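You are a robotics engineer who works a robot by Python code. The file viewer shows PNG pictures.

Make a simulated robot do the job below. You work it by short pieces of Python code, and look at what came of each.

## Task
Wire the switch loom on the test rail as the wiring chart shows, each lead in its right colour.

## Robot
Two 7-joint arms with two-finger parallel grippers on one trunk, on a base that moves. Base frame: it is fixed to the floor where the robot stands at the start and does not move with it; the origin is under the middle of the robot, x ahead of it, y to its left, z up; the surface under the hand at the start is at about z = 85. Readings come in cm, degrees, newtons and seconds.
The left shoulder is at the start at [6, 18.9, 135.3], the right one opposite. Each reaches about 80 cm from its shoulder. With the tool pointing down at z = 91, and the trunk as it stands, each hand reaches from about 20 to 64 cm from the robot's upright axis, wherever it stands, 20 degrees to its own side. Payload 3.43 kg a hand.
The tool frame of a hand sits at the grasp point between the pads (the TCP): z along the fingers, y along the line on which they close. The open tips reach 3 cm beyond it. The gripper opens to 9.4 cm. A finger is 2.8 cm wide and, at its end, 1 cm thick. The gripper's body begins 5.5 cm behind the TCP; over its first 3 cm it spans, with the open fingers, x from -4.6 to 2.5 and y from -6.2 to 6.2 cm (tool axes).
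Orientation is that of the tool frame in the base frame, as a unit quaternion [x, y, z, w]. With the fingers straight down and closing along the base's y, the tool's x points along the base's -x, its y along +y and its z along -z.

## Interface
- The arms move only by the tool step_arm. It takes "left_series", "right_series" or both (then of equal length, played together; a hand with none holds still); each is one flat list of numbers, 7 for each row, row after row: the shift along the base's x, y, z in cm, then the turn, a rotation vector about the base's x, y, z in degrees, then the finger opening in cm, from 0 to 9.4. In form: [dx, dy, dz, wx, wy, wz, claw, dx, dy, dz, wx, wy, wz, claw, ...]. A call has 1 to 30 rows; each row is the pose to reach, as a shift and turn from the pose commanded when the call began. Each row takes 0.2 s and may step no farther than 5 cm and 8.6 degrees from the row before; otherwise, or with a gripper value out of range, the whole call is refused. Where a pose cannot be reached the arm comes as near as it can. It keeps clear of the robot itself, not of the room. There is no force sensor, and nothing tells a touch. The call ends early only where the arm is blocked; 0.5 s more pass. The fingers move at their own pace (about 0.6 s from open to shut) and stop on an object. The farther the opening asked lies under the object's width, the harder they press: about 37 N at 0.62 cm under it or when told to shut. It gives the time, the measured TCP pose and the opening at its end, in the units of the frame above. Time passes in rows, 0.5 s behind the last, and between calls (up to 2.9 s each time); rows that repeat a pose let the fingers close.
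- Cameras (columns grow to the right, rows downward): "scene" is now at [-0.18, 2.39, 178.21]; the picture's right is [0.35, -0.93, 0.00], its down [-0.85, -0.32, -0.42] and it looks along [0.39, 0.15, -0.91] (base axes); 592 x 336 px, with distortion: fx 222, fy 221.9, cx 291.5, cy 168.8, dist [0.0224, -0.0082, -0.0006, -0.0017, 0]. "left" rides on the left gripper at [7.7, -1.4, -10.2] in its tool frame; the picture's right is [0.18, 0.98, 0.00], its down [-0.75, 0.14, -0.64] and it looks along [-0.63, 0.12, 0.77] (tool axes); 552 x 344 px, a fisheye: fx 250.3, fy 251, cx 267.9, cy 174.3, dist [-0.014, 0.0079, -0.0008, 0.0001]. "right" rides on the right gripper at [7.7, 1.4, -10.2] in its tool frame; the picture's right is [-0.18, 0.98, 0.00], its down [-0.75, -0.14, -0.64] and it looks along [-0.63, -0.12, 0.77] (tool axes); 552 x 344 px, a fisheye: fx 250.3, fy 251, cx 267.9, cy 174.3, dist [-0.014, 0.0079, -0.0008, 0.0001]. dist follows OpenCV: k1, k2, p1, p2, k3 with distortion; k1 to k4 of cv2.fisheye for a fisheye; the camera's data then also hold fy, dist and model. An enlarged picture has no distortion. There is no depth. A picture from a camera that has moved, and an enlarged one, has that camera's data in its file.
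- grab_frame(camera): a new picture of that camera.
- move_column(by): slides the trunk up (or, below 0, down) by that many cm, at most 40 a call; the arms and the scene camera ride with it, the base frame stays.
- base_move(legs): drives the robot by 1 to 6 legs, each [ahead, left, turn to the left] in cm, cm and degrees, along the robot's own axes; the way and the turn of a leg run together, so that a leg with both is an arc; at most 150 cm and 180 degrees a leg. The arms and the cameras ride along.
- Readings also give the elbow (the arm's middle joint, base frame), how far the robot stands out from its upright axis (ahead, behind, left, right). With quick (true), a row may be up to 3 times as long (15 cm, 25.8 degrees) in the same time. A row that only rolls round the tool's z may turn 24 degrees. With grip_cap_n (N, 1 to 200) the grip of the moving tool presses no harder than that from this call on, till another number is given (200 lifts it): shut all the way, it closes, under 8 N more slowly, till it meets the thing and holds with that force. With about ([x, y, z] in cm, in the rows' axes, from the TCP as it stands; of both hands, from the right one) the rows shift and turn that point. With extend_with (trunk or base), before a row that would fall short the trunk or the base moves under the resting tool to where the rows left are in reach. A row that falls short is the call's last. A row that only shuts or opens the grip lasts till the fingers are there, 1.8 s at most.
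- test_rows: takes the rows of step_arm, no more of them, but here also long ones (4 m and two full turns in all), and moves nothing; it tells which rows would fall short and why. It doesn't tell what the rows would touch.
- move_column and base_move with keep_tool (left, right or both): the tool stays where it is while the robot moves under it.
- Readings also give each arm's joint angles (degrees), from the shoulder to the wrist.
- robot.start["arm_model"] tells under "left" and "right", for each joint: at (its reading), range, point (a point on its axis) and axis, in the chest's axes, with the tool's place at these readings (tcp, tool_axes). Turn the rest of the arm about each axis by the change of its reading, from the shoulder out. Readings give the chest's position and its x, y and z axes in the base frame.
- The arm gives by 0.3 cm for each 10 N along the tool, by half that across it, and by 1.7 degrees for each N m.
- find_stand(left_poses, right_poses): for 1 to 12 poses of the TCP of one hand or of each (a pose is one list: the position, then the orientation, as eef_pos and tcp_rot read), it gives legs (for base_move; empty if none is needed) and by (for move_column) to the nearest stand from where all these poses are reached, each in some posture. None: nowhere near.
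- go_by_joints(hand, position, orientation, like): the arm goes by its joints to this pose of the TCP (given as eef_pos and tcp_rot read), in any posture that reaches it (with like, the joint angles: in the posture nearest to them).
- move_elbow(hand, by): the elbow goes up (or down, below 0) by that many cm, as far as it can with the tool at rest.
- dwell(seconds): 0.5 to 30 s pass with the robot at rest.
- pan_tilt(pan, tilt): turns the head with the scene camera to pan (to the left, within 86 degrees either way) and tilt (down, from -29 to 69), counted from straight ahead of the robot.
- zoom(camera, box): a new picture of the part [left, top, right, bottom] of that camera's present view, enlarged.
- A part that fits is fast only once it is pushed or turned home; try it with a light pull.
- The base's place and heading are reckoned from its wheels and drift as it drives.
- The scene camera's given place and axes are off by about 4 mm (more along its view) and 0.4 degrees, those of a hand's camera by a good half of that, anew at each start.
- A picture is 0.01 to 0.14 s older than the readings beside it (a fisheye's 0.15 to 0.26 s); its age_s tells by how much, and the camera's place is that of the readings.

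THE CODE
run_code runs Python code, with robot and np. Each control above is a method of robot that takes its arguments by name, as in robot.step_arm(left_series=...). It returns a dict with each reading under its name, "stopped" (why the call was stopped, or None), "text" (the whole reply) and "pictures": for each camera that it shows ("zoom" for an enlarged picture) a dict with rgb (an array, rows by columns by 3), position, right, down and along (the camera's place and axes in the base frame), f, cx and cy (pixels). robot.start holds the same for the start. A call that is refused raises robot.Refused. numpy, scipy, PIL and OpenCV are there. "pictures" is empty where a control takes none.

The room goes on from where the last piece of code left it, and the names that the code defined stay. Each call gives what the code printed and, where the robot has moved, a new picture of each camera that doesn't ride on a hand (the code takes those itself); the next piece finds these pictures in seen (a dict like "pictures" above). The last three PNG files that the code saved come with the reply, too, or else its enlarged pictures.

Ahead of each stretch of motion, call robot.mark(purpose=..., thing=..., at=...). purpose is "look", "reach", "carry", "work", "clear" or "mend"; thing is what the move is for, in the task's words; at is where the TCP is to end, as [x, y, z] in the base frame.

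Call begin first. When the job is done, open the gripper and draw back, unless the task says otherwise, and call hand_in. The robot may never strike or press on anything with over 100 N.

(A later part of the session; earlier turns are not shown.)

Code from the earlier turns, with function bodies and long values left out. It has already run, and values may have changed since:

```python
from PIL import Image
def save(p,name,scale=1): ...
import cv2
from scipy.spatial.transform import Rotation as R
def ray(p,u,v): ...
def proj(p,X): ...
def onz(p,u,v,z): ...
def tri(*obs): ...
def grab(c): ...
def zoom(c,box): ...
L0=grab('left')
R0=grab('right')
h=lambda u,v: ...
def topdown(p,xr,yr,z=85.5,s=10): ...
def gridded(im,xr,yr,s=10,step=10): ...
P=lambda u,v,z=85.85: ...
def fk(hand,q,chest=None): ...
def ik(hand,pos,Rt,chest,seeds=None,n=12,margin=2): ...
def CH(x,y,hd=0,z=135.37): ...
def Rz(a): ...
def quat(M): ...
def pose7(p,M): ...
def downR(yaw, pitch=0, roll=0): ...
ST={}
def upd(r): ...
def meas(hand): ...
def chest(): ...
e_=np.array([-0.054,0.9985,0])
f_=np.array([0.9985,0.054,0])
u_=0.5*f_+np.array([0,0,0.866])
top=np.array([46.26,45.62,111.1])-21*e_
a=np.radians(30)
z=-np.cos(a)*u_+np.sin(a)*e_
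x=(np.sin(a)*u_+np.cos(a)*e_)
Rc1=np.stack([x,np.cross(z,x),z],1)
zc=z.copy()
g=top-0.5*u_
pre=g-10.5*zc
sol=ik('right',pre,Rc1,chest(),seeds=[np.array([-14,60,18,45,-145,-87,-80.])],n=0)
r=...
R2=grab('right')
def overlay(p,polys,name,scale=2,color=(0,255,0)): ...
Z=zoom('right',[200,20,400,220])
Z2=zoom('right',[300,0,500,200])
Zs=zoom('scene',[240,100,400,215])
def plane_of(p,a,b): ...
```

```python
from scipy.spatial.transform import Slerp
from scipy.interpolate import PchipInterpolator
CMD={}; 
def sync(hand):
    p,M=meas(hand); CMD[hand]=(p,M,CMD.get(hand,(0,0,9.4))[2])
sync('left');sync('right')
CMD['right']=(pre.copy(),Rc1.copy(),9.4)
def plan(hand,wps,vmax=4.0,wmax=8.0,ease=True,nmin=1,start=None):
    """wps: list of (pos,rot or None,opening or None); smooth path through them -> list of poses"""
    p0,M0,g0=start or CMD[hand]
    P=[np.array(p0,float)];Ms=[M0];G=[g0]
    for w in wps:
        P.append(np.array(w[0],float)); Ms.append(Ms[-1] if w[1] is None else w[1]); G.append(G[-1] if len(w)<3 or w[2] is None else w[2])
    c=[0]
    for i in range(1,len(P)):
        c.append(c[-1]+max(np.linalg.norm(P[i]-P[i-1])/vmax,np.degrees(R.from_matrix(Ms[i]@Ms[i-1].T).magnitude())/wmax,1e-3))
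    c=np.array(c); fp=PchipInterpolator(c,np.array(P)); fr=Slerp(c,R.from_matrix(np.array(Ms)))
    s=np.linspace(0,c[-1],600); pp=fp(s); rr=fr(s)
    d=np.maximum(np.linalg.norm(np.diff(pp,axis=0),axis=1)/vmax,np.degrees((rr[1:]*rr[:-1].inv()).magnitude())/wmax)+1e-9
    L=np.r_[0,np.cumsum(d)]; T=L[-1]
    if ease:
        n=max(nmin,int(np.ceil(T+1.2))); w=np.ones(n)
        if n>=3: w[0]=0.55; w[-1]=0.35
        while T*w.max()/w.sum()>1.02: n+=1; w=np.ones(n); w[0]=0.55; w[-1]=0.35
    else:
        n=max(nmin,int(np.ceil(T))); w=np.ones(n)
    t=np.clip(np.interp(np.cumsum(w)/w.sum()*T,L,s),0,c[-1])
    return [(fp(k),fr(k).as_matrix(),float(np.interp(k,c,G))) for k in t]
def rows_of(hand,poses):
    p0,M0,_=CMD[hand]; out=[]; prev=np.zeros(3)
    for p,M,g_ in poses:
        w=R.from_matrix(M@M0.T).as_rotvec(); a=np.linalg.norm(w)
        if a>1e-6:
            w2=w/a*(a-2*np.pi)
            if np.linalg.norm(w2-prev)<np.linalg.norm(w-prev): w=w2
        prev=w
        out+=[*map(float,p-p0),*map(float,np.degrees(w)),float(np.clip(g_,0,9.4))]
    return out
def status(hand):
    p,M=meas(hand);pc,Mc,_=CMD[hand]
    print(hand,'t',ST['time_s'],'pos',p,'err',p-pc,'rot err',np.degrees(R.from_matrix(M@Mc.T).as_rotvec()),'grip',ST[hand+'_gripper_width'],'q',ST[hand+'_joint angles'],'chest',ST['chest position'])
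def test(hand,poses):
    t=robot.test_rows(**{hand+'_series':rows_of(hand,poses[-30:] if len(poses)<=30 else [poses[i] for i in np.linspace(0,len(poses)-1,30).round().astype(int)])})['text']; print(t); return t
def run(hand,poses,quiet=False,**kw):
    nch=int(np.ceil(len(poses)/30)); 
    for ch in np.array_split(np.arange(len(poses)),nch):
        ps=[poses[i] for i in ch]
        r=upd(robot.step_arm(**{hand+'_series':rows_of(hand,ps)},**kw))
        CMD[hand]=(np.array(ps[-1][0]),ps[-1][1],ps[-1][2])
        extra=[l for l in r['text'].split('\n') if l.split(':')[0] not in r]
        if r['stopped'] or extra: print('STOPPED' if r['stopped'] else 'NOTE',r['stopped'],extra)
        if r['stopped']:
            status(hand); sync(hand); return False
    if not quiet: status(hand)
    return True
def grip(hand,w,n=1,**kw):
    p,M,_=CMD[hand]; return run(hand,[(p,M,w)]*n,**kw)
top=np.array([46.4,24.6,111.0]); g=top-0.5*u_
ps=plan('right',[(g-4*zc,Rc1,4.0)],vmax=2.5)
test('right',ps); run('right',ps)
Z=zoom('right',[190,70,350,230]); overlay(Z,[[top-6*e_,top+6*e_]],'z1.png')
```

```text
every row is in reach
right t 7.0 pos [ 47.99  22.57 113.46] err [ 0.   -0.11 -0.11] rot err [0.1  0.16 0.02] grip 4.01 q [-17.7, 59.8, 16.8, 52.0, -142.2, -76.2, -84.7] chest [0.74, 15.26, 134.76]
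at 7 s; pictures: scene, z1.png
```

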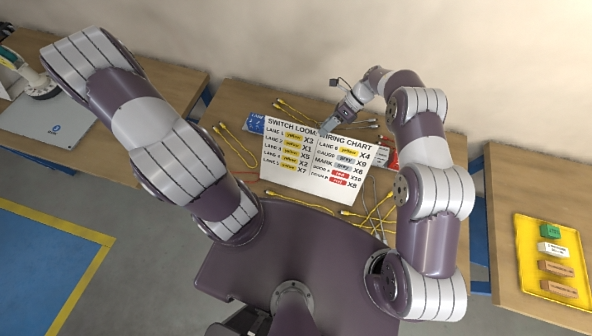

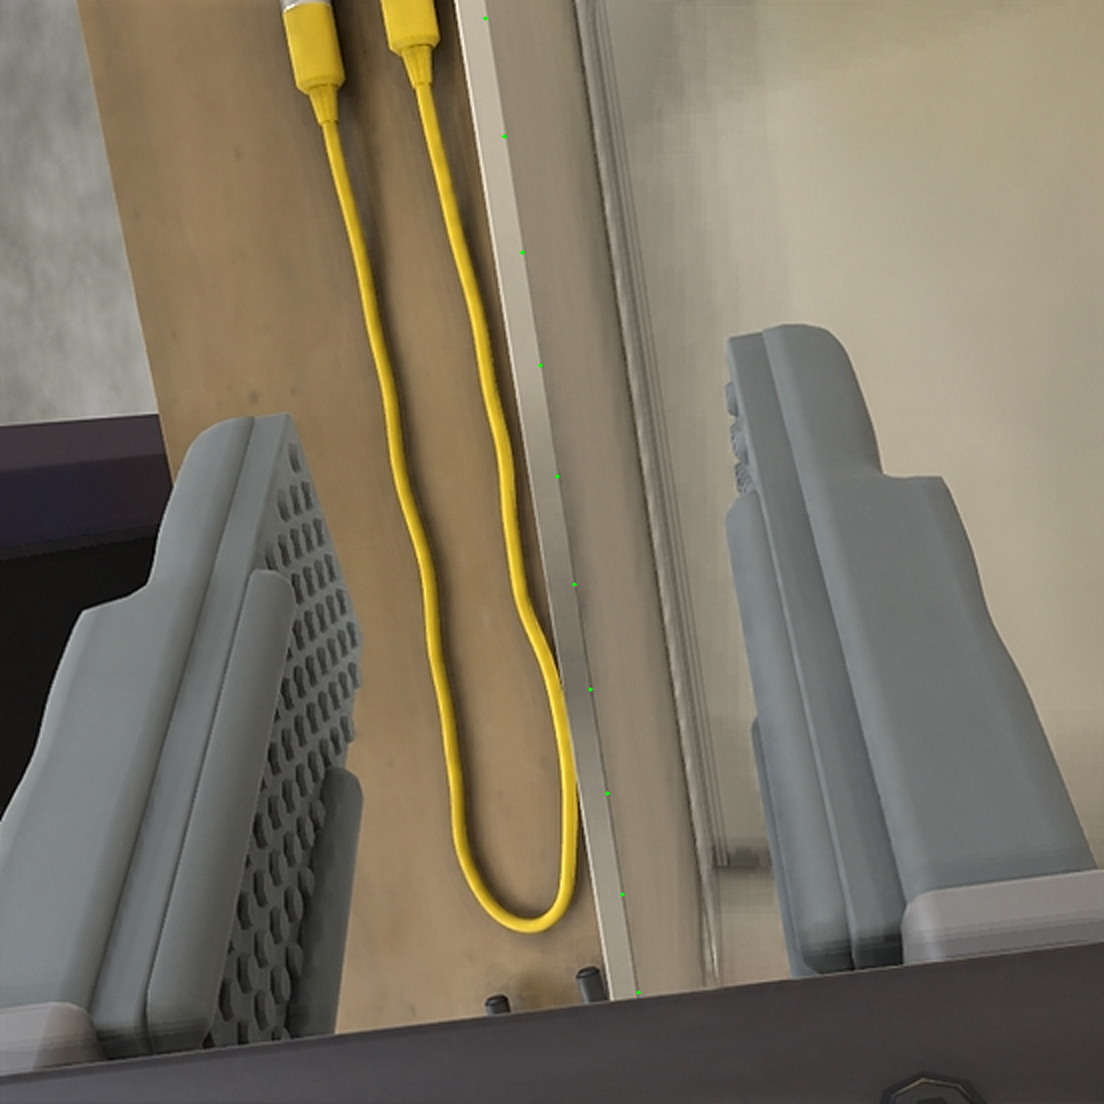

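```python
ZF4=Z; ZF4_pose=meas('right')
ps=plan('right',[(g,Rc1,2.0)],vmax=2)
ps+=[(g,Rc1,0.0)]
run('right',ps)
robot.mark(purpose='carry',thing='wiring chart',at=[40.,-42.5,float(g[2])])
run('right',plan('right',[(g+[-0.2,0,1.0],None)],vmax=0.6),)
Zs2=zoom('scene',[240,100,400,215]); save(Zs2,'z1.png',2)
Z=zoom('right',[190,70,350,230]); save(Z,'z2.png',2); ZF0=Z; ZF0_pose=meas('right')
```

```text
right t 8.6 pos [ 46.13  24.53 110.38] err [-0.02 -0.06 -0.19] rot err [-0.09  0.01 -0.05] grip 0.7 q [-20.4, 60.4, 19.5, 53.6, -140.1, -70.9, -86.3] chest [0.76, 15.27, 134.75]
right t 9.9 pos [ 45.91  24.52 111.51] err [-0.04 -0.07 -0.06] rot err [-0.47  0.07  0.15] grip 0.7 q [-20.6, 58.4, 19.7, 54.9, -140.4, -71.2, -85.7] chest [0.76, 15.27, 134.76]
at 10 s; pictures: scene, z1.png, z2.png
```

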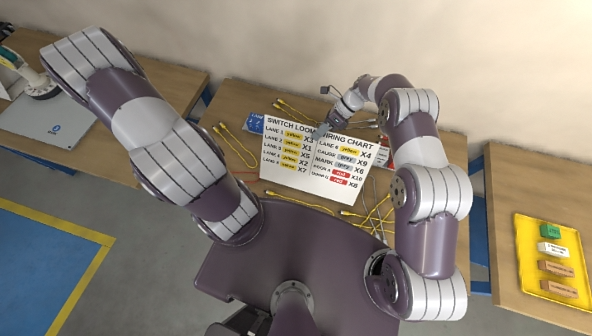

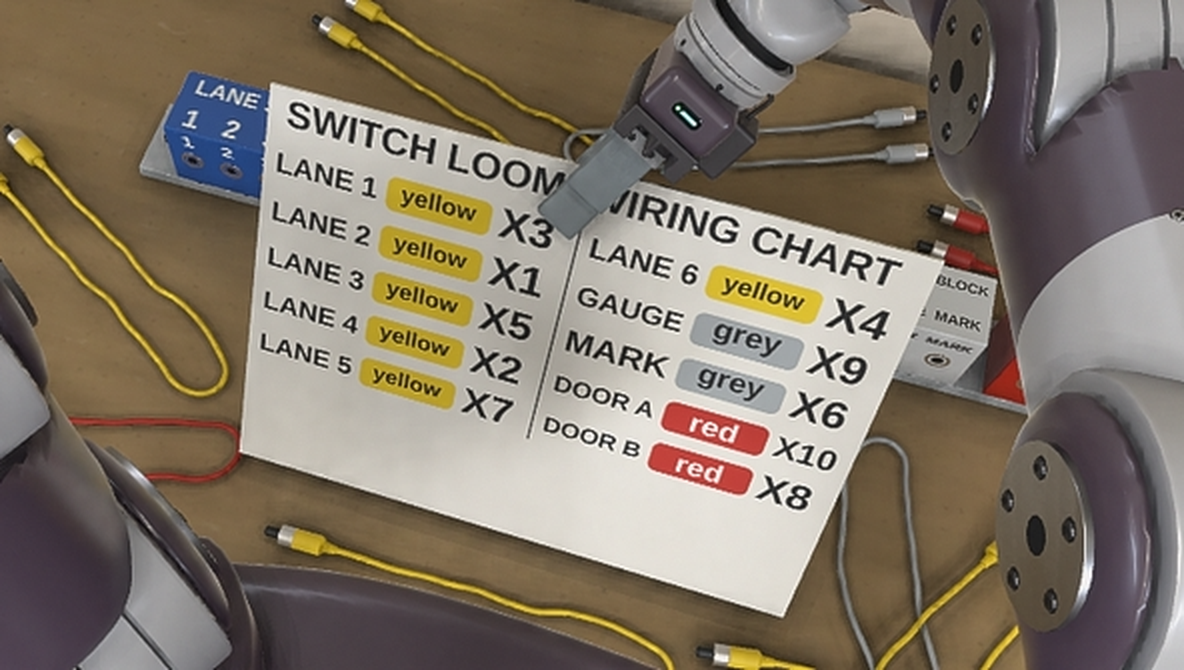

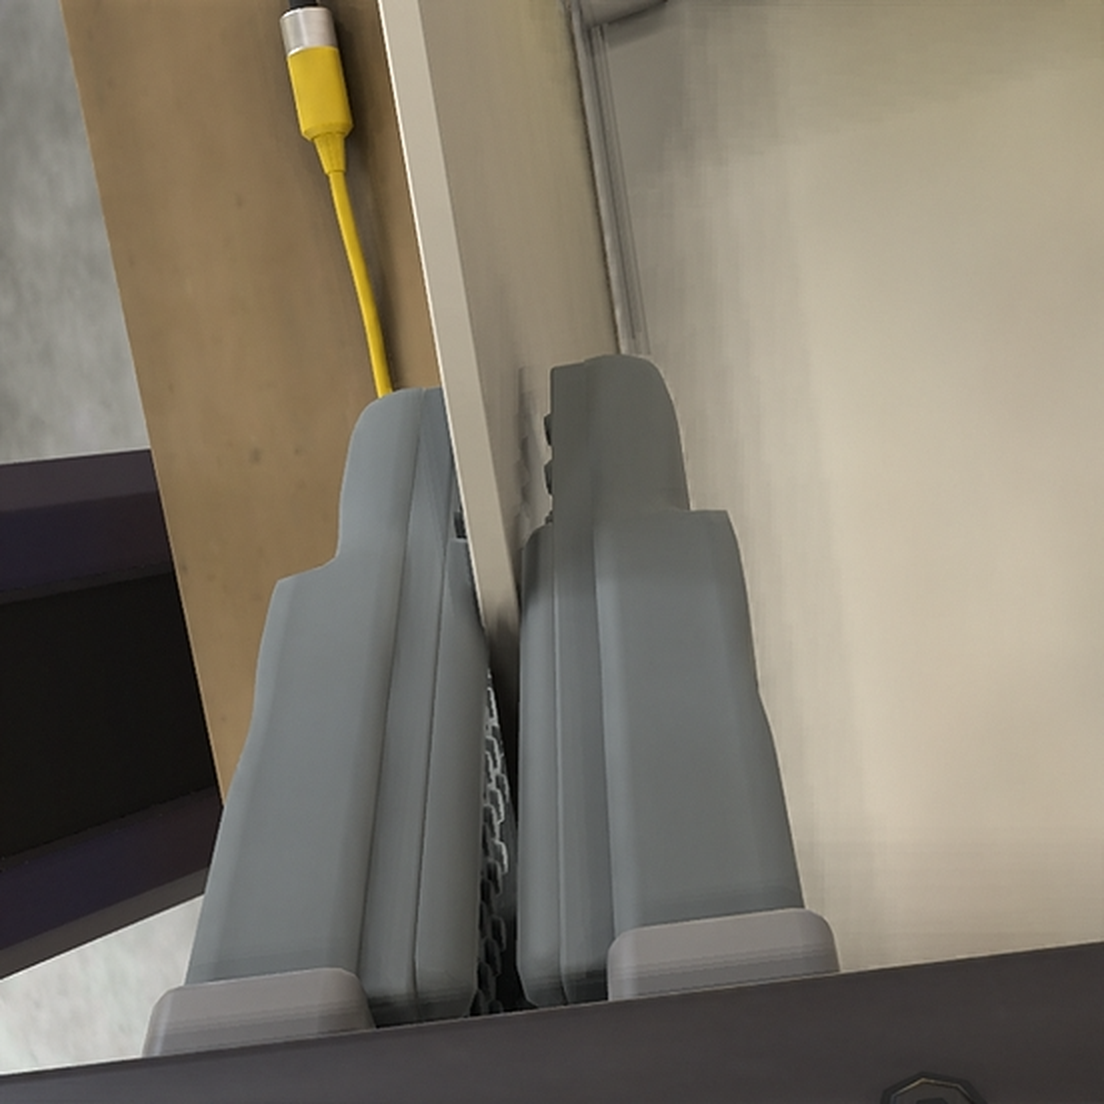

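```python
park=np.array([39.5,-43.0,g[2]]); Rp=Rz(-89.4)@Rc1
wps=[(g+[-3.5,-2,9],Rc1),(np.array([39.5,8,g[2]+12.5]),Rz(-15)@Rc1),(np.array([38.5,-16,g[2]+12.5]),Rz(-50)@Rc1),(np.array([39.3,-38,g[2]+9]),Rz(-85)@Rc1),(park+[0,0,2.0],Rp)]
ps=plan('right',wps,vmax=3.5,wmax=6); print(len(ps))
corn=np.array([top+s*21*e_+o for s in(1,-1) for o in (0*u_,-30*u_,-30*u_+18.7*f_)])
cl=(corn-g)@Rc1
for p,M,_ in ps[::2]:
    c=p+cl@M.T; print(p,'x',c[:,0].min().round(1),c[:,0].max().round(1),'y',c[:,1].min().round(1),c[:,1].max().round(1),'zmin',c[:,2].min().round(1))
t=test('right',ps+plan('right',[(park,Rp),(park-7*Rp[:,2],Rp)],start=ps[-1]))
```

```text
25
[ 45.31  24.51 113.29] x 29.4 50.4 y 2.7 45.7 zmin 87.7
[ 42.85  22.83 119.25] x 27.0 47.9 y 1.1 44.0 zmin 93.7
[ 40.83  17.17 121.9 ] x 24.7 46.2 y -4.0 39.1 zmin 96.4
[ 39.76  10.65 122.95] x 21.8 47.1 y -10.7 33.8 zmin 97.4
[ 39.22   3.97 123.07] x 18.7 49.4 y -17.2 28.5 zmin 97.5
[ 38.84  -2.72 123.07] x 16.0 52.1 y -23.2 22.7 zmin 97.5
[ 38.59  -9.42 123.07] x 14.1 54.5 y -28.5 16.2 zmin 97.5
[ 38.5  -16.12 123.07] x 13.1 56.6 y -33.3 9.0 zmin 97.5
[ 38.63 -22.81 122.74] x 13.0 58.4 y -37.5 1.0 zmin 97.2
[ 38.9  -29.45 121.86] x 13.8 59.8 y -41.3 -7.6 zmin 96.3
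[ 39.21 -35.93 120.32] x 15.5 60.6 y -44.3 -17.0 zmin 94.8
[ 39.41 -40.91 116.58] x 17.0 60.7 y -46.9 -24.1 zmin 91.0
[ 39.5  -43.   112.57] x 17.6 60.7 y -48.3 -26.9 zmin 87.0
every row is in reach
at 10 s; pictures: scene
```

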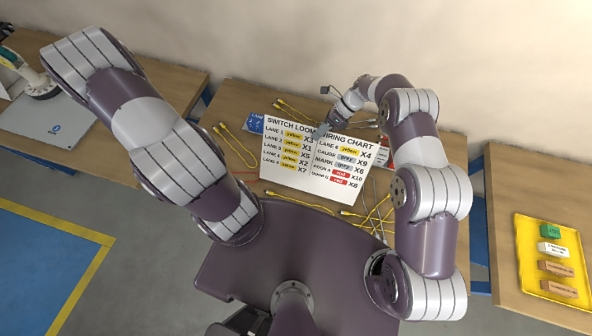

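```python
CH_g=g.copy(); CH_R=Rc1.copy(); CH_top=top.copy()
run('right',ps)
Zs3=zoom('scene',[350,110,530,290]); save(Zs3,'z1.png',2)
Zs4=zoom('scene',[235,100,425,200]); save(Zs4,'z2.png',2)
save(grab('right'),'right.png',2)
```

```text
right t 15.4 pos [ 39.42 -43.2  112.54] err [-0.08 -0.2  -0.03] rot err [-0.18  0.3  -0.22] grip 0.7 q [64.8, 63.3, 15.8, 48.2, -139.6, -73.5, -79.1] chest [0.52, 15.1, 134.86]
at 15 s; pictures: scene, z1.png, z2.png, right.png
```

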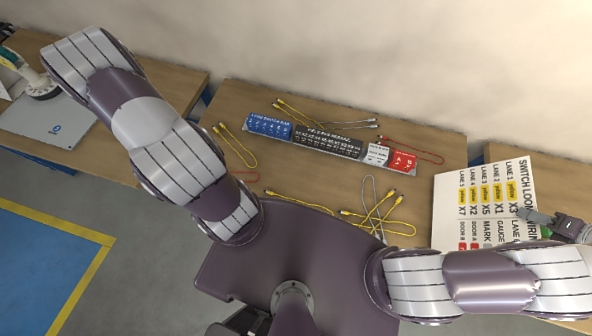

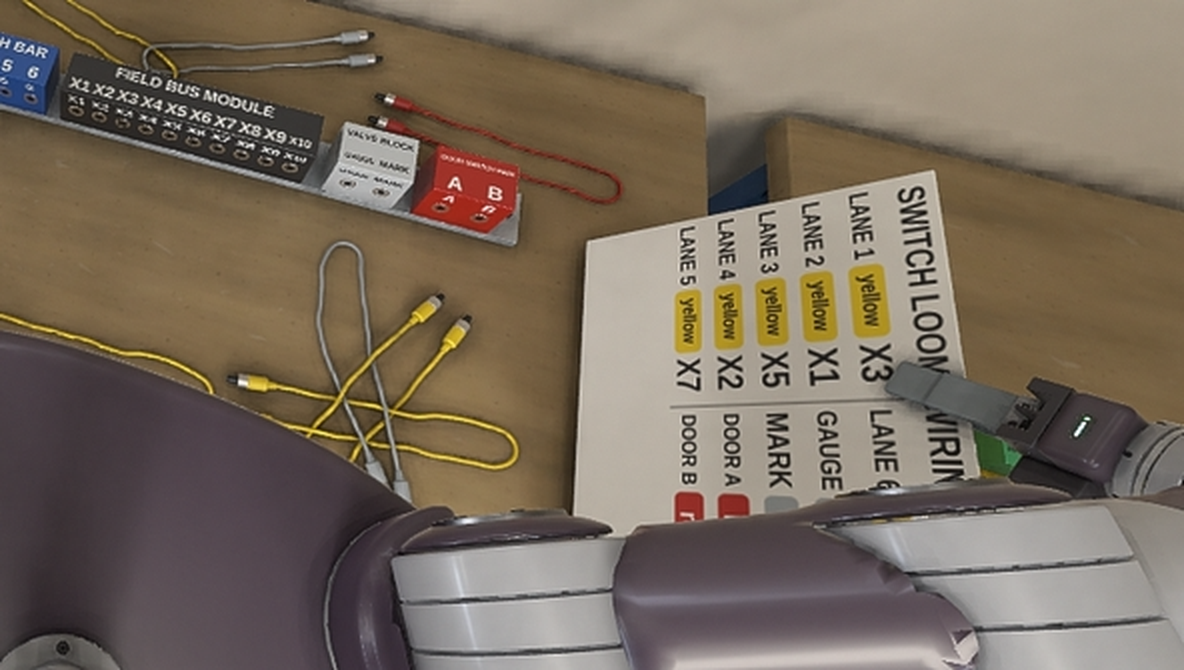

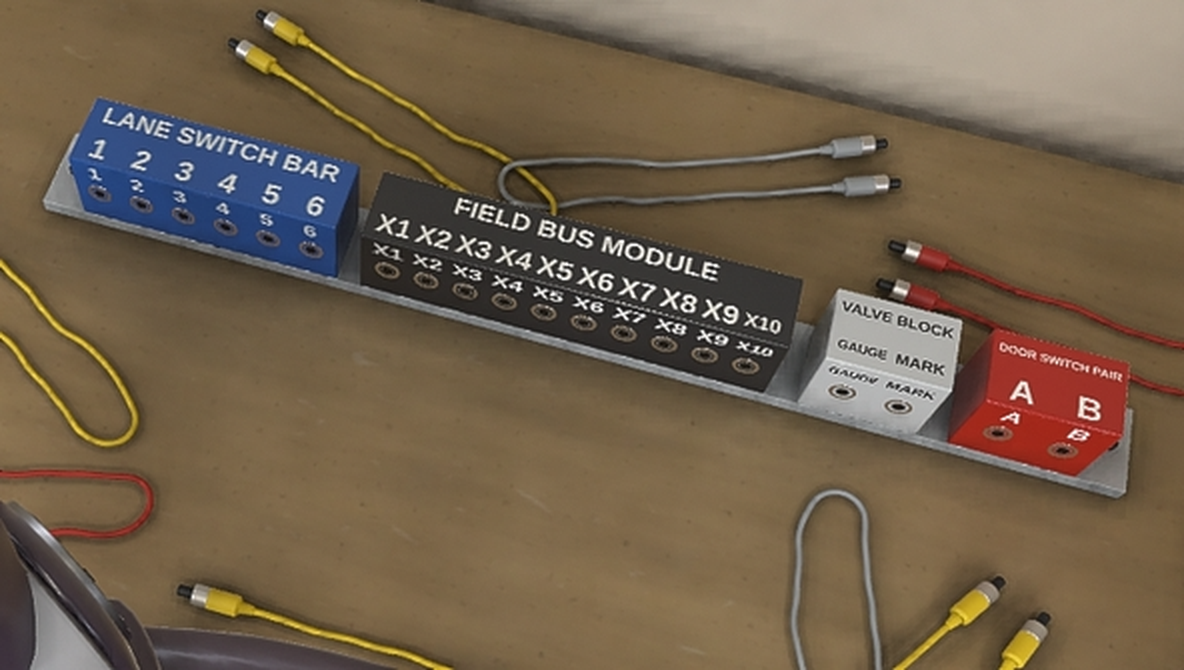

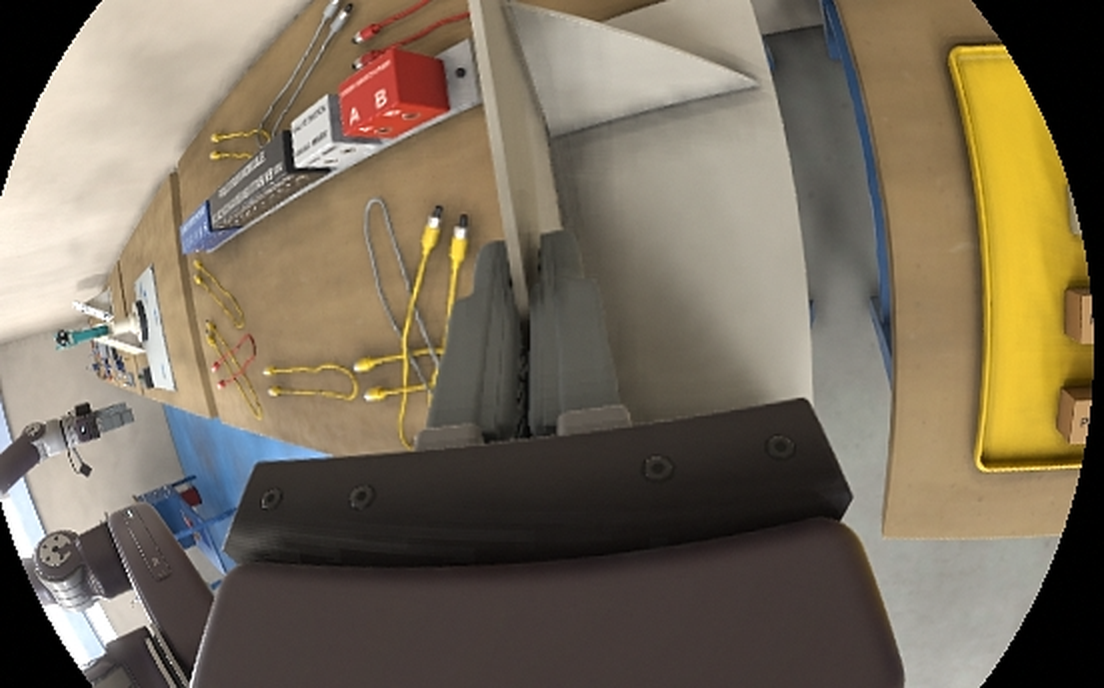

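```python
pk=park+[0,0.2,-0.15]
run('right',plan('right',[(pk,Rp)],vmax=1.0))
robot.mark(purpose='clear',thing='wiring chart',at=[float(v) for v in pk-8*Rp[:,2]+[0,0,4]])
ps=[(pk,Rp,3.5)]
ps+=plan('right',[(pk-4.5*Rp[:,2]+[0,0,0.3],Rp,3.5),(pk-7*Rp[:,2]+[-1,3,6.5],Rp,3.5)],start=ps[0],vmax=3)
test('right',ps); run('right',ps)
PARK=pk.copy()
Zs3=zoom('scene',[400,130,580,290]); save(Zs3,'z1.png',2)
```

```text
right t 16.6 pos [ 39.46 -42.99 110.5 ] err [-0.04 -0.19  0.08] rot err [ 0.06  0.05 -0.23] grip 0.7 q [64.8, 65.7, 16.2, 47.1, -139.0, -72.3, -80.3] chest [0.51, 15.07, 134.86]
every row is in reach
right t 19.3 pos [ 35.22 -43.09 122.13] err [ 0.02 -0.04 -0.04] rot err [ 0.06  0.05 -0.23] grip 3.5 q [68.9, 48.4, 16.4, 57.4, -141.9, -79.7, -78.6] chest [0.49, 15.1, 134.86]
at 19 s; pictures: scene, z1.png
```

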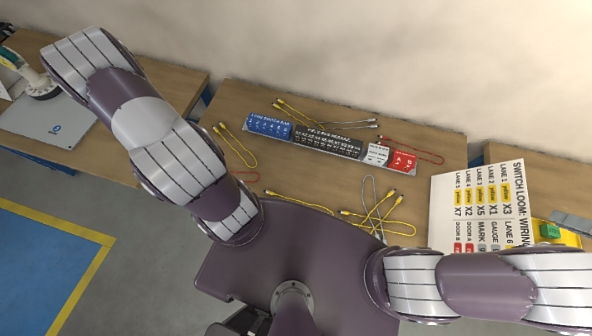

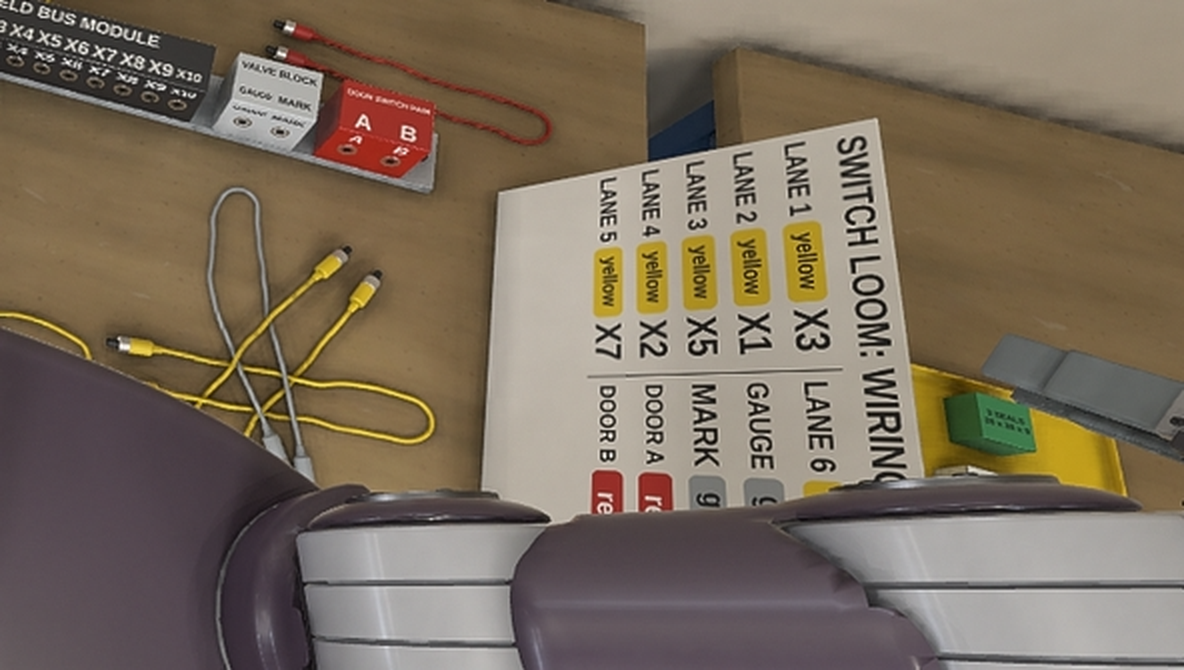

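```python
Zl=zoom('left',[120,0,340,200]); save(Zl,'z1.png',2)
Zl2=zoom('left',[170,25,290,110]); save(Zl2,'z2.png',2)
Zr=zoom('right',[150,110,260,240]); save(Zr,'z3.png',2)
names=['L1','L2','L3','L4','L5','L6']+['X%d'%i for i in range(1,11)]+['GAUGE','MARK','A','B']
px=[(99,193),(141,204),(183,215),(225,227),(268,238),(311,249),(387,270),(426,280),(465,290),(504,301),(544,312),(583,322),(623,332),(664,343),(704,354),(745,365),(841,391),(898,406),(997,433),(1062,450)]
SOCK={n:onz(Zs4,*h(u,v),89.6) for n,(u,v) in zip(names,px)}
for n in names: print(n,SOCK[n])
```

```text
L1 [51.64 57.73 89.6 ]
L2 [51.87 54.31 89.6 ]
L3 [52.09 50.91 89.6 ]
L4 [52.24 47.51 89.6 ]
L5 [52.49 44.09 89.6 ]
L6 [52.73 40.71 89.6 ]
X1 [53.04 34.75 89.6 ]
X2 [53.26 31.74 89.6 ]
X3 [53.47 28.76 89.6 ]
X4 [53.61 25.77 89.6 ]
X5 [53.77 22.74 89.6 ]
X6 [53.98 19.82 89.6 ]
X7 [54.22 16.86 89.6 ]
X8 [54.4  13.82 89.6 ]
X9 [54.55 10.88 89.6 ]
X10 [54.73  7.89 89.6 ]
GAUGE [55.12  0.97 89.6 ]
MARK [55.39 -3.07 89.6 ]
A [ 55.77 -10.    89.6 ]
B [ 56.07 -14.48  89.6 ]
at 19 s; pictures: z1.png, z2.png, z3.png
```

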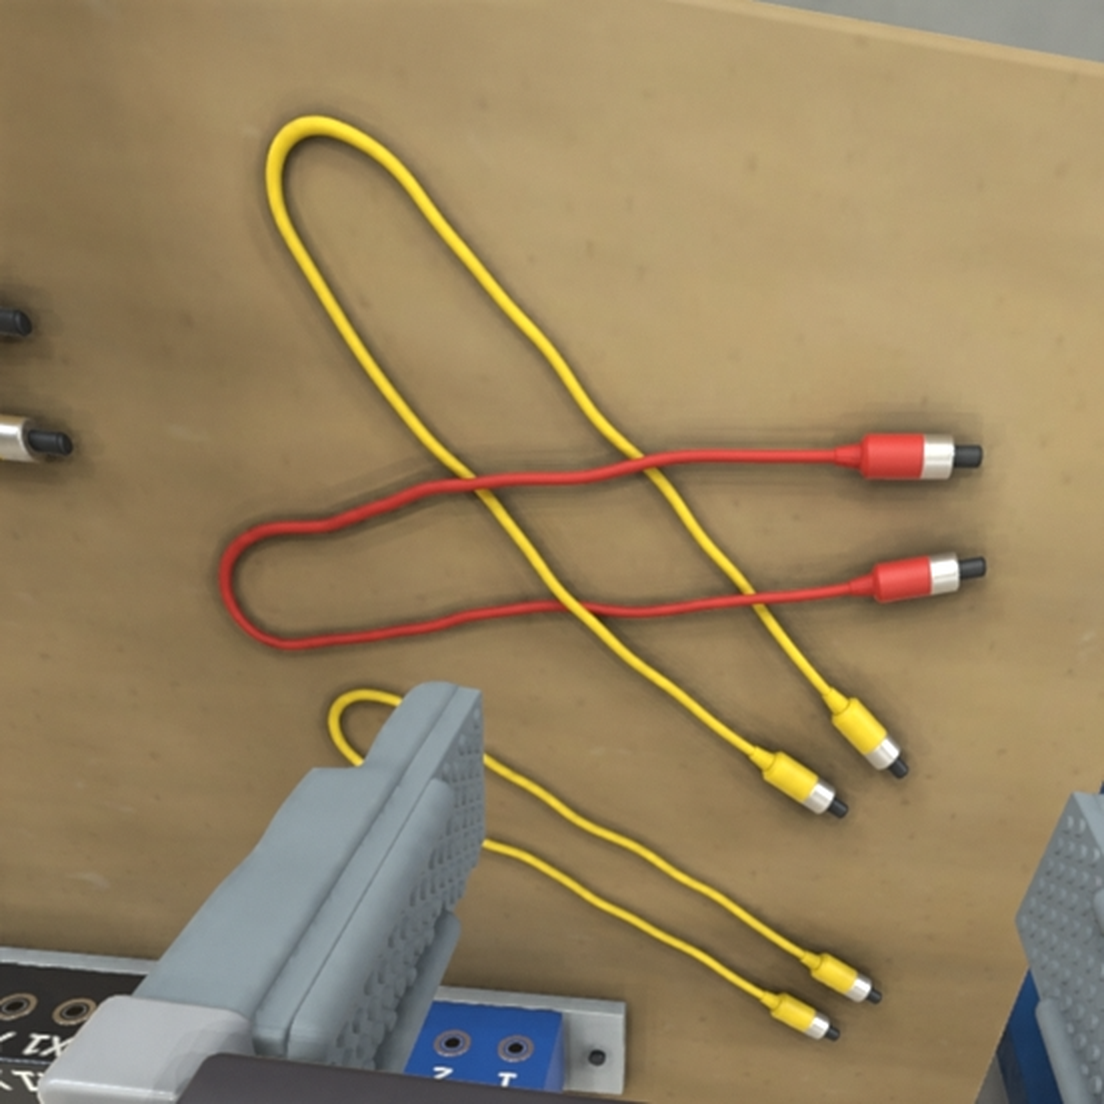

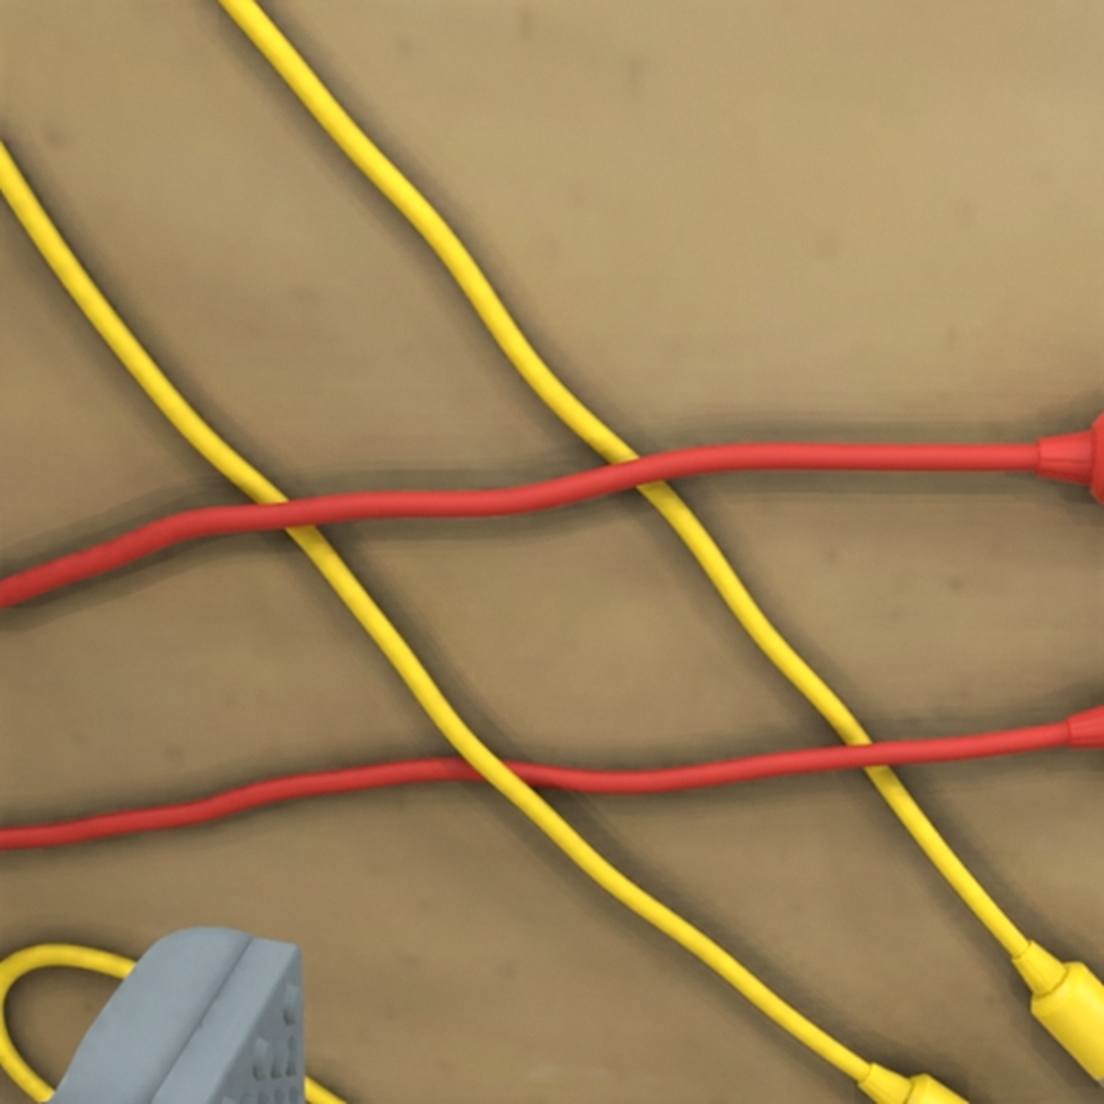

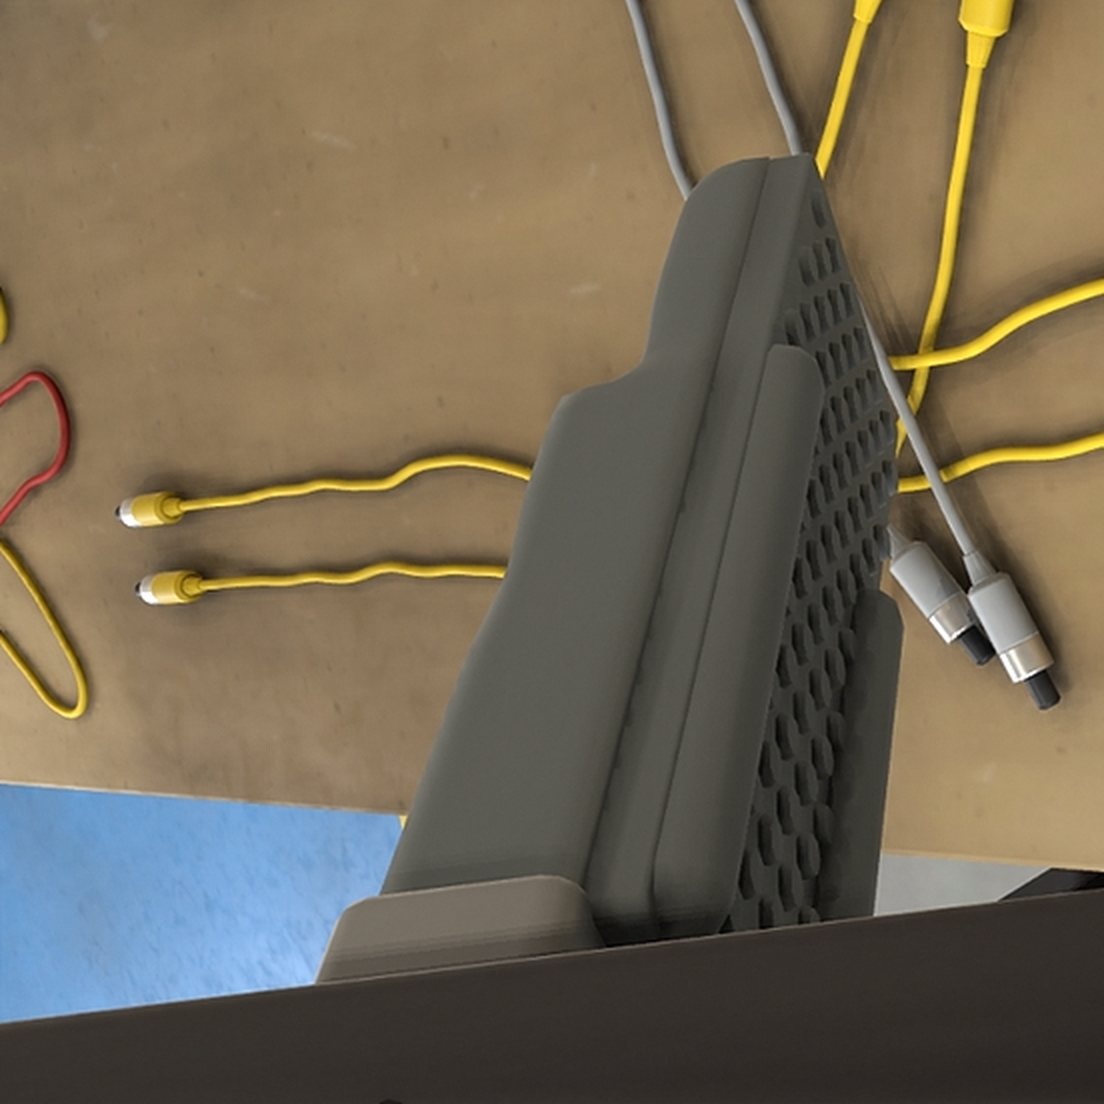

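```python
def plug_from(p,boot,tip,z=85.8):
    a=onz(p,*boot,z);b=onz(p,*tip,z);d=b-a;L=np.linalg.norm(d);d/=L
    return b-1.2*d,np.degrees(np.arctan2(d[1],d[0])),L
for n,(a,b) in dict(Y2a=((752,750),(843,812)),Y2b=((829,689),(902,772)),R1a=((835,456),(980,457)),R1b=((849,587),(984,567)),Y1a=((762,995),(836,1035)),Y1b=((803,955),(878,998))).items():
    print(n,plug_from(Zl,h(*a),h(*b)))
def zoomat(c,X,half=29,ref=None):
    p=ref or grab(c); u,v=proj(p,X); W,H=p['rgb'].shape[1],p['rgb'].shape[0]
    u=np.clip(u,half,W-half);v=np.clip(v,half,H-half)
    return zoom(c,[round(u-half),round(v-half),round(u+half),round(v+half)])
def tool2w(hand,x): p,M=meas(hand); return p+M@np.array(x,float)
def tips(hand,half=29):
    w=ST[hand+'_gripper_width']; ref=grab(hand)
    return [zoomat(hand,tool2w(hand,[0.7,s*w/2,2.6]),half,ref) for s in (-1,1)],meas(hand),w
upd(robot.grab_frame(camera='left')) if False else None
TL94=tips('left')
Image.fromarray(np.hstack([p['rgb'] for p in TL94[0]])).save('z1.png'); print([(p['f'],p['cx'],p['cy'],p['rgb'].shape) for p in TL94[0]])
print(TL94[1],TL94[0][0]['position'])
```

```text
Y2a (array([35.44, 71.75, 85.8 ]), np.float64(63.6863110533936), np.float64(5.508573777414472))
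Y2b (array([32.58, 74.1 , 85.8 ]), np.float64(52.078117733654466), np.float64(5.477940391665479))
R1a (array([20.1 , 73.08, 85.8 ]), np.float64(100.47954264073147), np.float64(5.4976212459543685))
R1b (array([24.08, 74.62, 85.8 ]), np.float64(109.11906901272692), np.float64(5.513355452349877))
Y1a (array([50.45, 74.95, 85.8 ]), np.float64(64.42467512064212), np.float64(5.445302386580126))
Y1b (array([47.08, 76.63, 85.8 ]), np.float64(64.42241219864081), np.float64(5.4393066797764))
[(1963.9, 950.5, 784.4, (552, 552, 3)), (2059.2, -383.3, 580.8, (552, 552, 3))]
(array([ 21.38,  66.5 , 114.25]), array([[-1., -0., -0.],
       [-0.,  1., -0.],
       [ 0.,  0., -1.]])) [ 13.72  65.11 124.42]
at 19 s; pictures: z1.png
```

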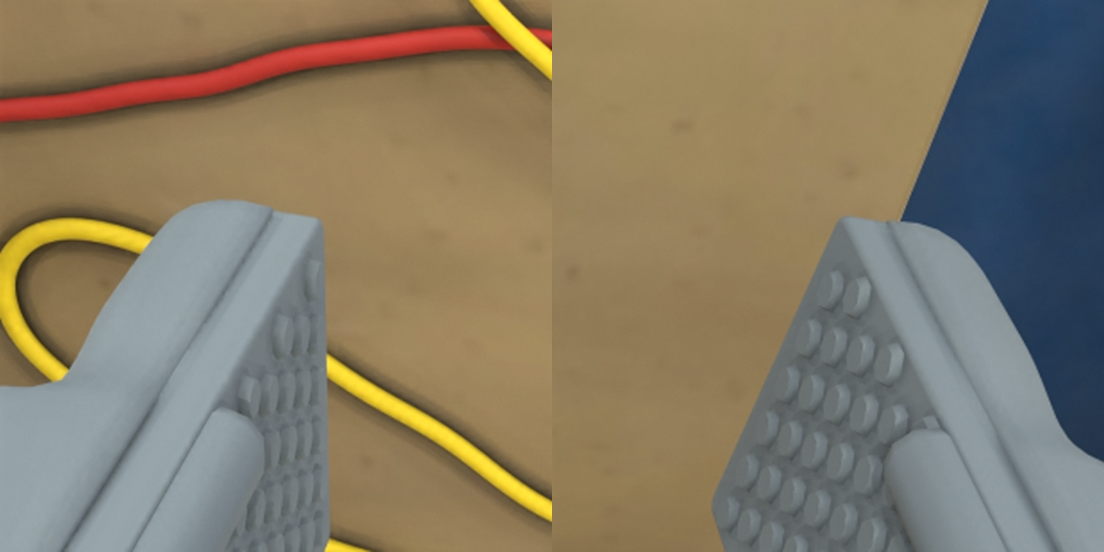

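```python
sync('left')
def dirv(yaw): return np.array([np.cos(np.radians(yaw)),np.sin(np.radians(yaw)),0])
BACK=1.9; ZT=2.4
def tcp_for(face,yaw,pitch=0,roll=0,back=None,zt=None):
    M=downR(yaw,pitch,roll); c=np.array(face)-(BACK if back is None else back)*dirv(yaw)
    return c-(ZT if zt is None else zt)*M[:,2],M
face,yaw=np.array([32.58,74.1,85.8]),52.1
p,M=tcp_for(face,yaw)
robot.mark(purpose='reach',thing='yellow lead for LANE 2',at=[float(v) for v in p])
ps=plan('left',[(p+[-1,-1,13],M,3.6),(p+[0,0,5],M,3.2)])
test('left',ps); run('left',ps)
TL32=tips('left')
Image.fromarray(np.hstack([q['rgb'] for q in TL32[0]])).save('z1.png')
Za=zoomat('left',face-1.5*dirv(yaw),40); save(Za,'z2.png',2); save(grab('left'),'left.png',2)
```

```text
every row is in reach
left t 22.6 pos [31.36 72.67 93.23] err [-0.05  0.07  0.03] rot err [-0.   -0.26 -0.15] grip 3.22 q [57.3, 63.4, 38.5, 47.3, 0.5, 30.6, -5.9] chest [0.55, 15.15, 134.86]
at 23 s; pictures: scene, z1.png, z2.png, left.png
```

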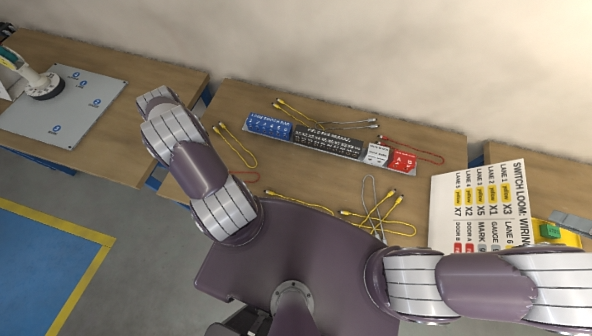

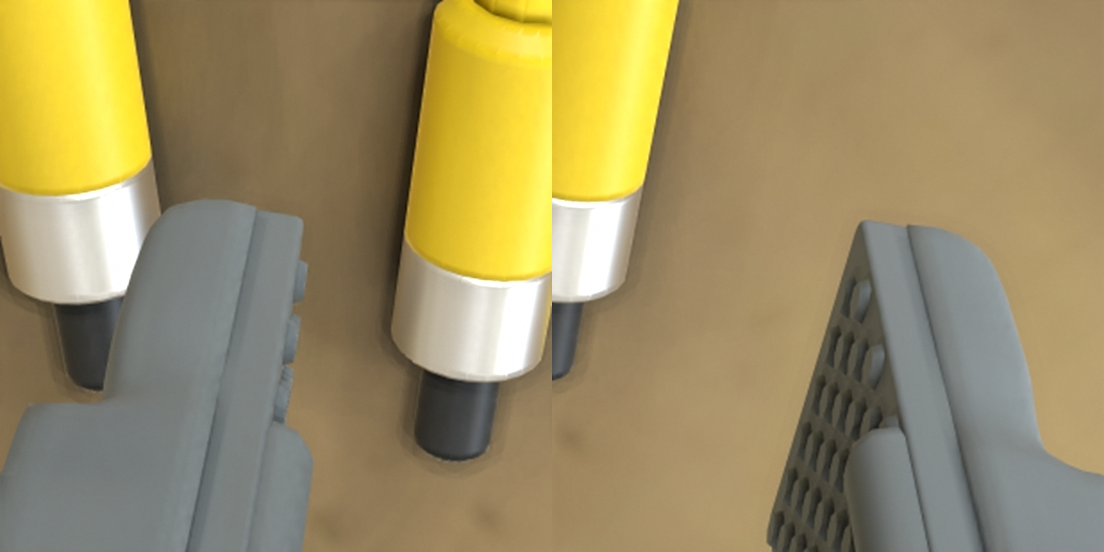

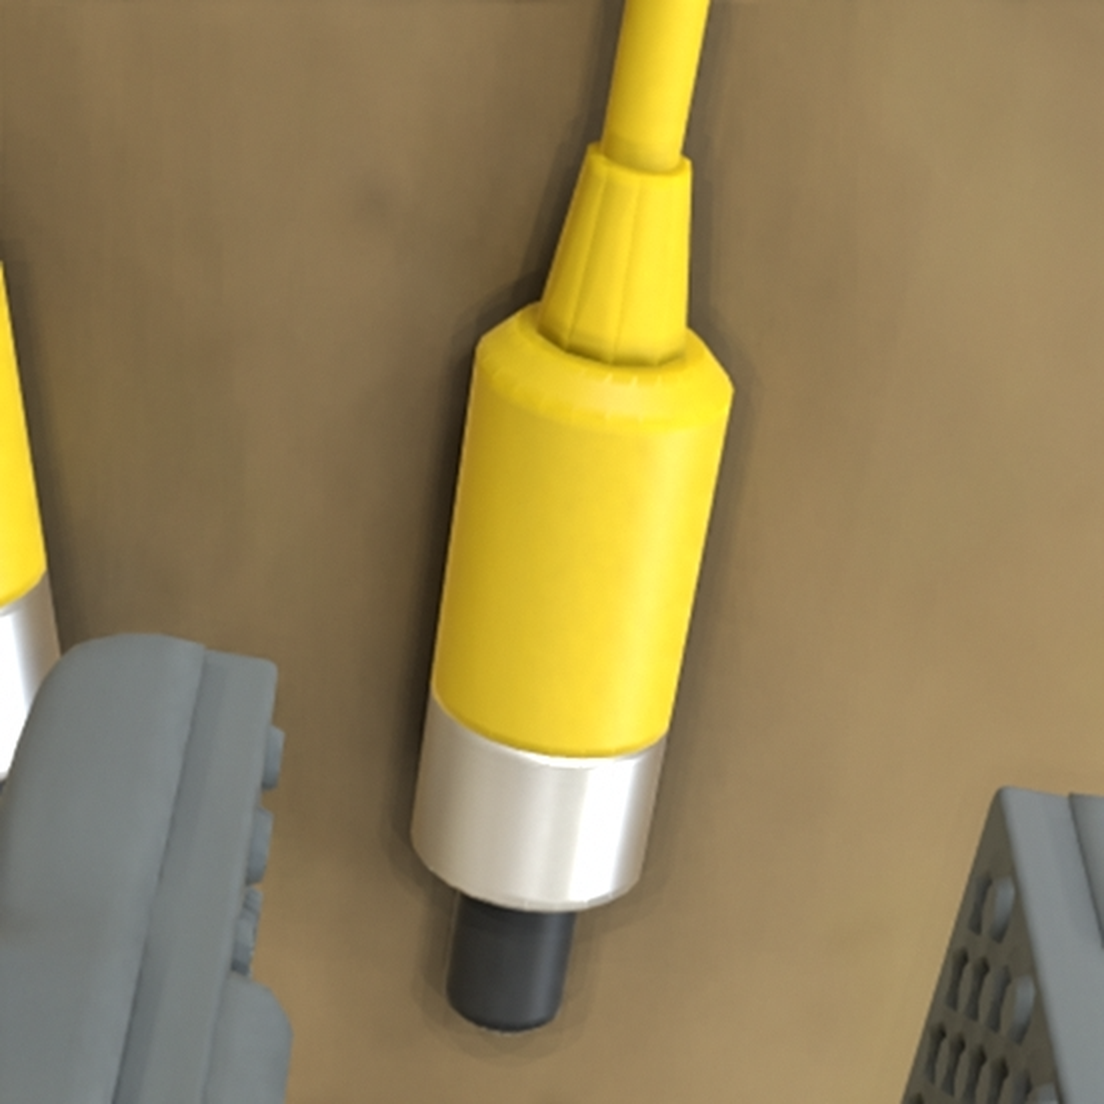

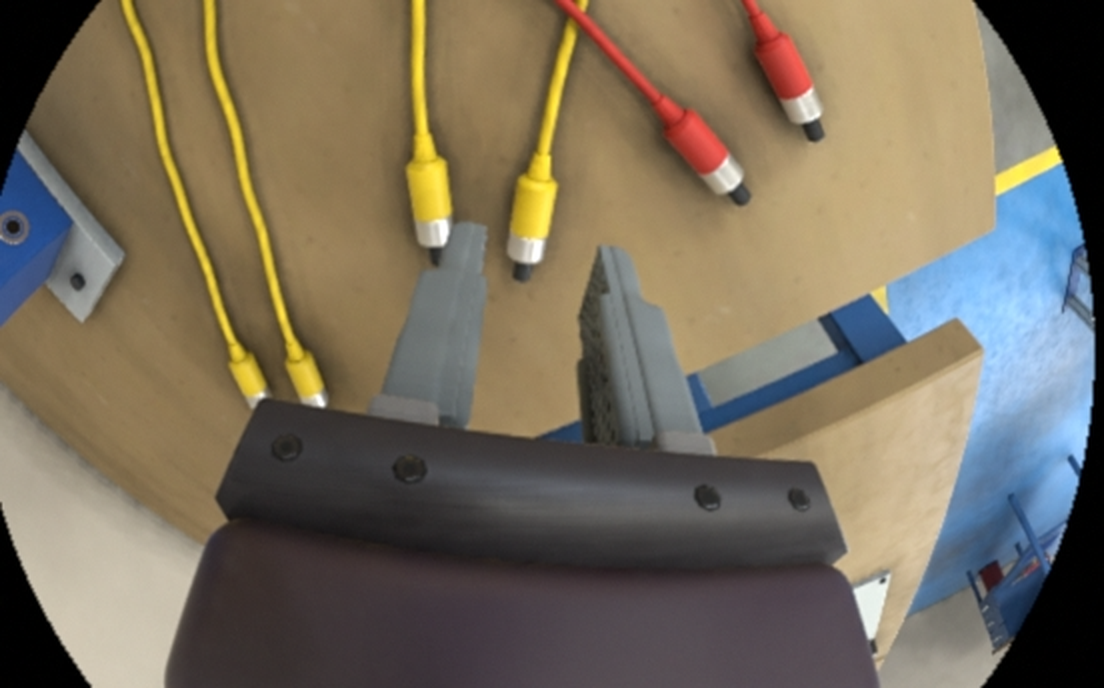

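```python
def camR(p): return np.stack([p['right'],p['down'],p['along']],1)
np.set_printoptions(precision=3)
for nm,p,(tp,M) in (('L0',L0,(np.array(robot.start['left_eef_pos']),R.from_quat(robot.start['left_tcp_rot']).as_matrix())),('TL94',TL94[0][0],TL94[1]),('TL32',TL32[0][0],TL32[1]),('R0',R0,(np.array(robot.start['right_eef_pos']),R.from_quat(robot.start['right_tcp_rot']).as_matrix())),('ZF4',ZF4,ZF4_pose),('ZF0',ZF0,ZF0_pose)):
    print(nm,M.T@(p['position']-tp),(M.T@camR(p)).T.ravel())
RC={'left':np.array([[0.1843,0.9829,0],[-0.7542,0.1414,-0.6413],[-0.6303,0.1182,0.7673]]).T,'right':np.array([[-0.1843,0.9829,0],[-0.7542,-0.1414,-0.6413],[-0.6303,-0.1182,0.7673]]).T}
TC={'left':np.array([7.7,-1.4,-10.2]),'right':np.array([7.7,1.4,-10.2])}
def tray(hand,p,u,v):
    o,d=ray(p,u,v); return RC[hand]@(camR(p).T@d)
def finger_pt(hand,obs):
    A=np.zeros((3,3));b=np.zeros(3)
    for p,uv,y in obs:
        d=tray(hand,p,*uv);Mx=np.eye(3)-np.outer(d,d);o=TC[hand]-[0,y,0];A+=Mx;b+=Mx@o
    return np.linalg.solve(A,b)
for nm,uv in (('seam',[(272,210),(336,221),(257,208),(356,226)]),('corner',[(320,219),(293,217),(302,219),(311,222)])):
    print(nm,finger_pt('left',[(TL94[0][0],uv[0],-9.38/2),(TL32[0][0],uv[2],-3.21/2)]),finger_pt('left',[(TL94[0][1],uv[1],9.38/2),(TL32[0][1],uv[3],3.21/2)]))
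print('boot start',tri((Zl,*h(829,689)),(Za,*h(641,158))))
```

```text
L0 [  7.671  -1.23  -10.209] [ 0.184  0.983  0.002 -0.751  0.142 -0.644 -0.634  0.117  0.765]
TL94 [  7.686  -1.359 -10.155] [ 0.184  0.983 -0.    -0.753  0.141 -0.643 -0.632  0.119  0.766]
TL32 [  7.697  -1.346 -10.336] [ 0.183  0.983 -0.    -0.753  0.14  -0.642 -0.631  0.118  0.766]
R0 [  7.49    1.52  -10.153] [-0.184  0.983 -0.002 -0.754 -0.143 -0.641 -0.63  -0.117  0.768]
ZF4 [  7.91    1.268 -10.275] [-0.185  0.983  0.    -0.752 -0.142 -0.644 -0.633 -0.12   0.765]
ZF0 [  7.89    1.403 -10.361] [-0.182  0.983 -0.001 -0.755 -0.141 -0.64  -0.63  -0.115  0.768]
seam [ 1.208 -0.329  2.912] [1.153 0.502 3.051]
corner [ 1.161 -0.017  2.976] [1.131 0.174 3.038]
boot start (array([30.022, 70.822, 85.772]), [0.1, 0.1])
at 23 s; pictures: none, as the robot has not moved
```

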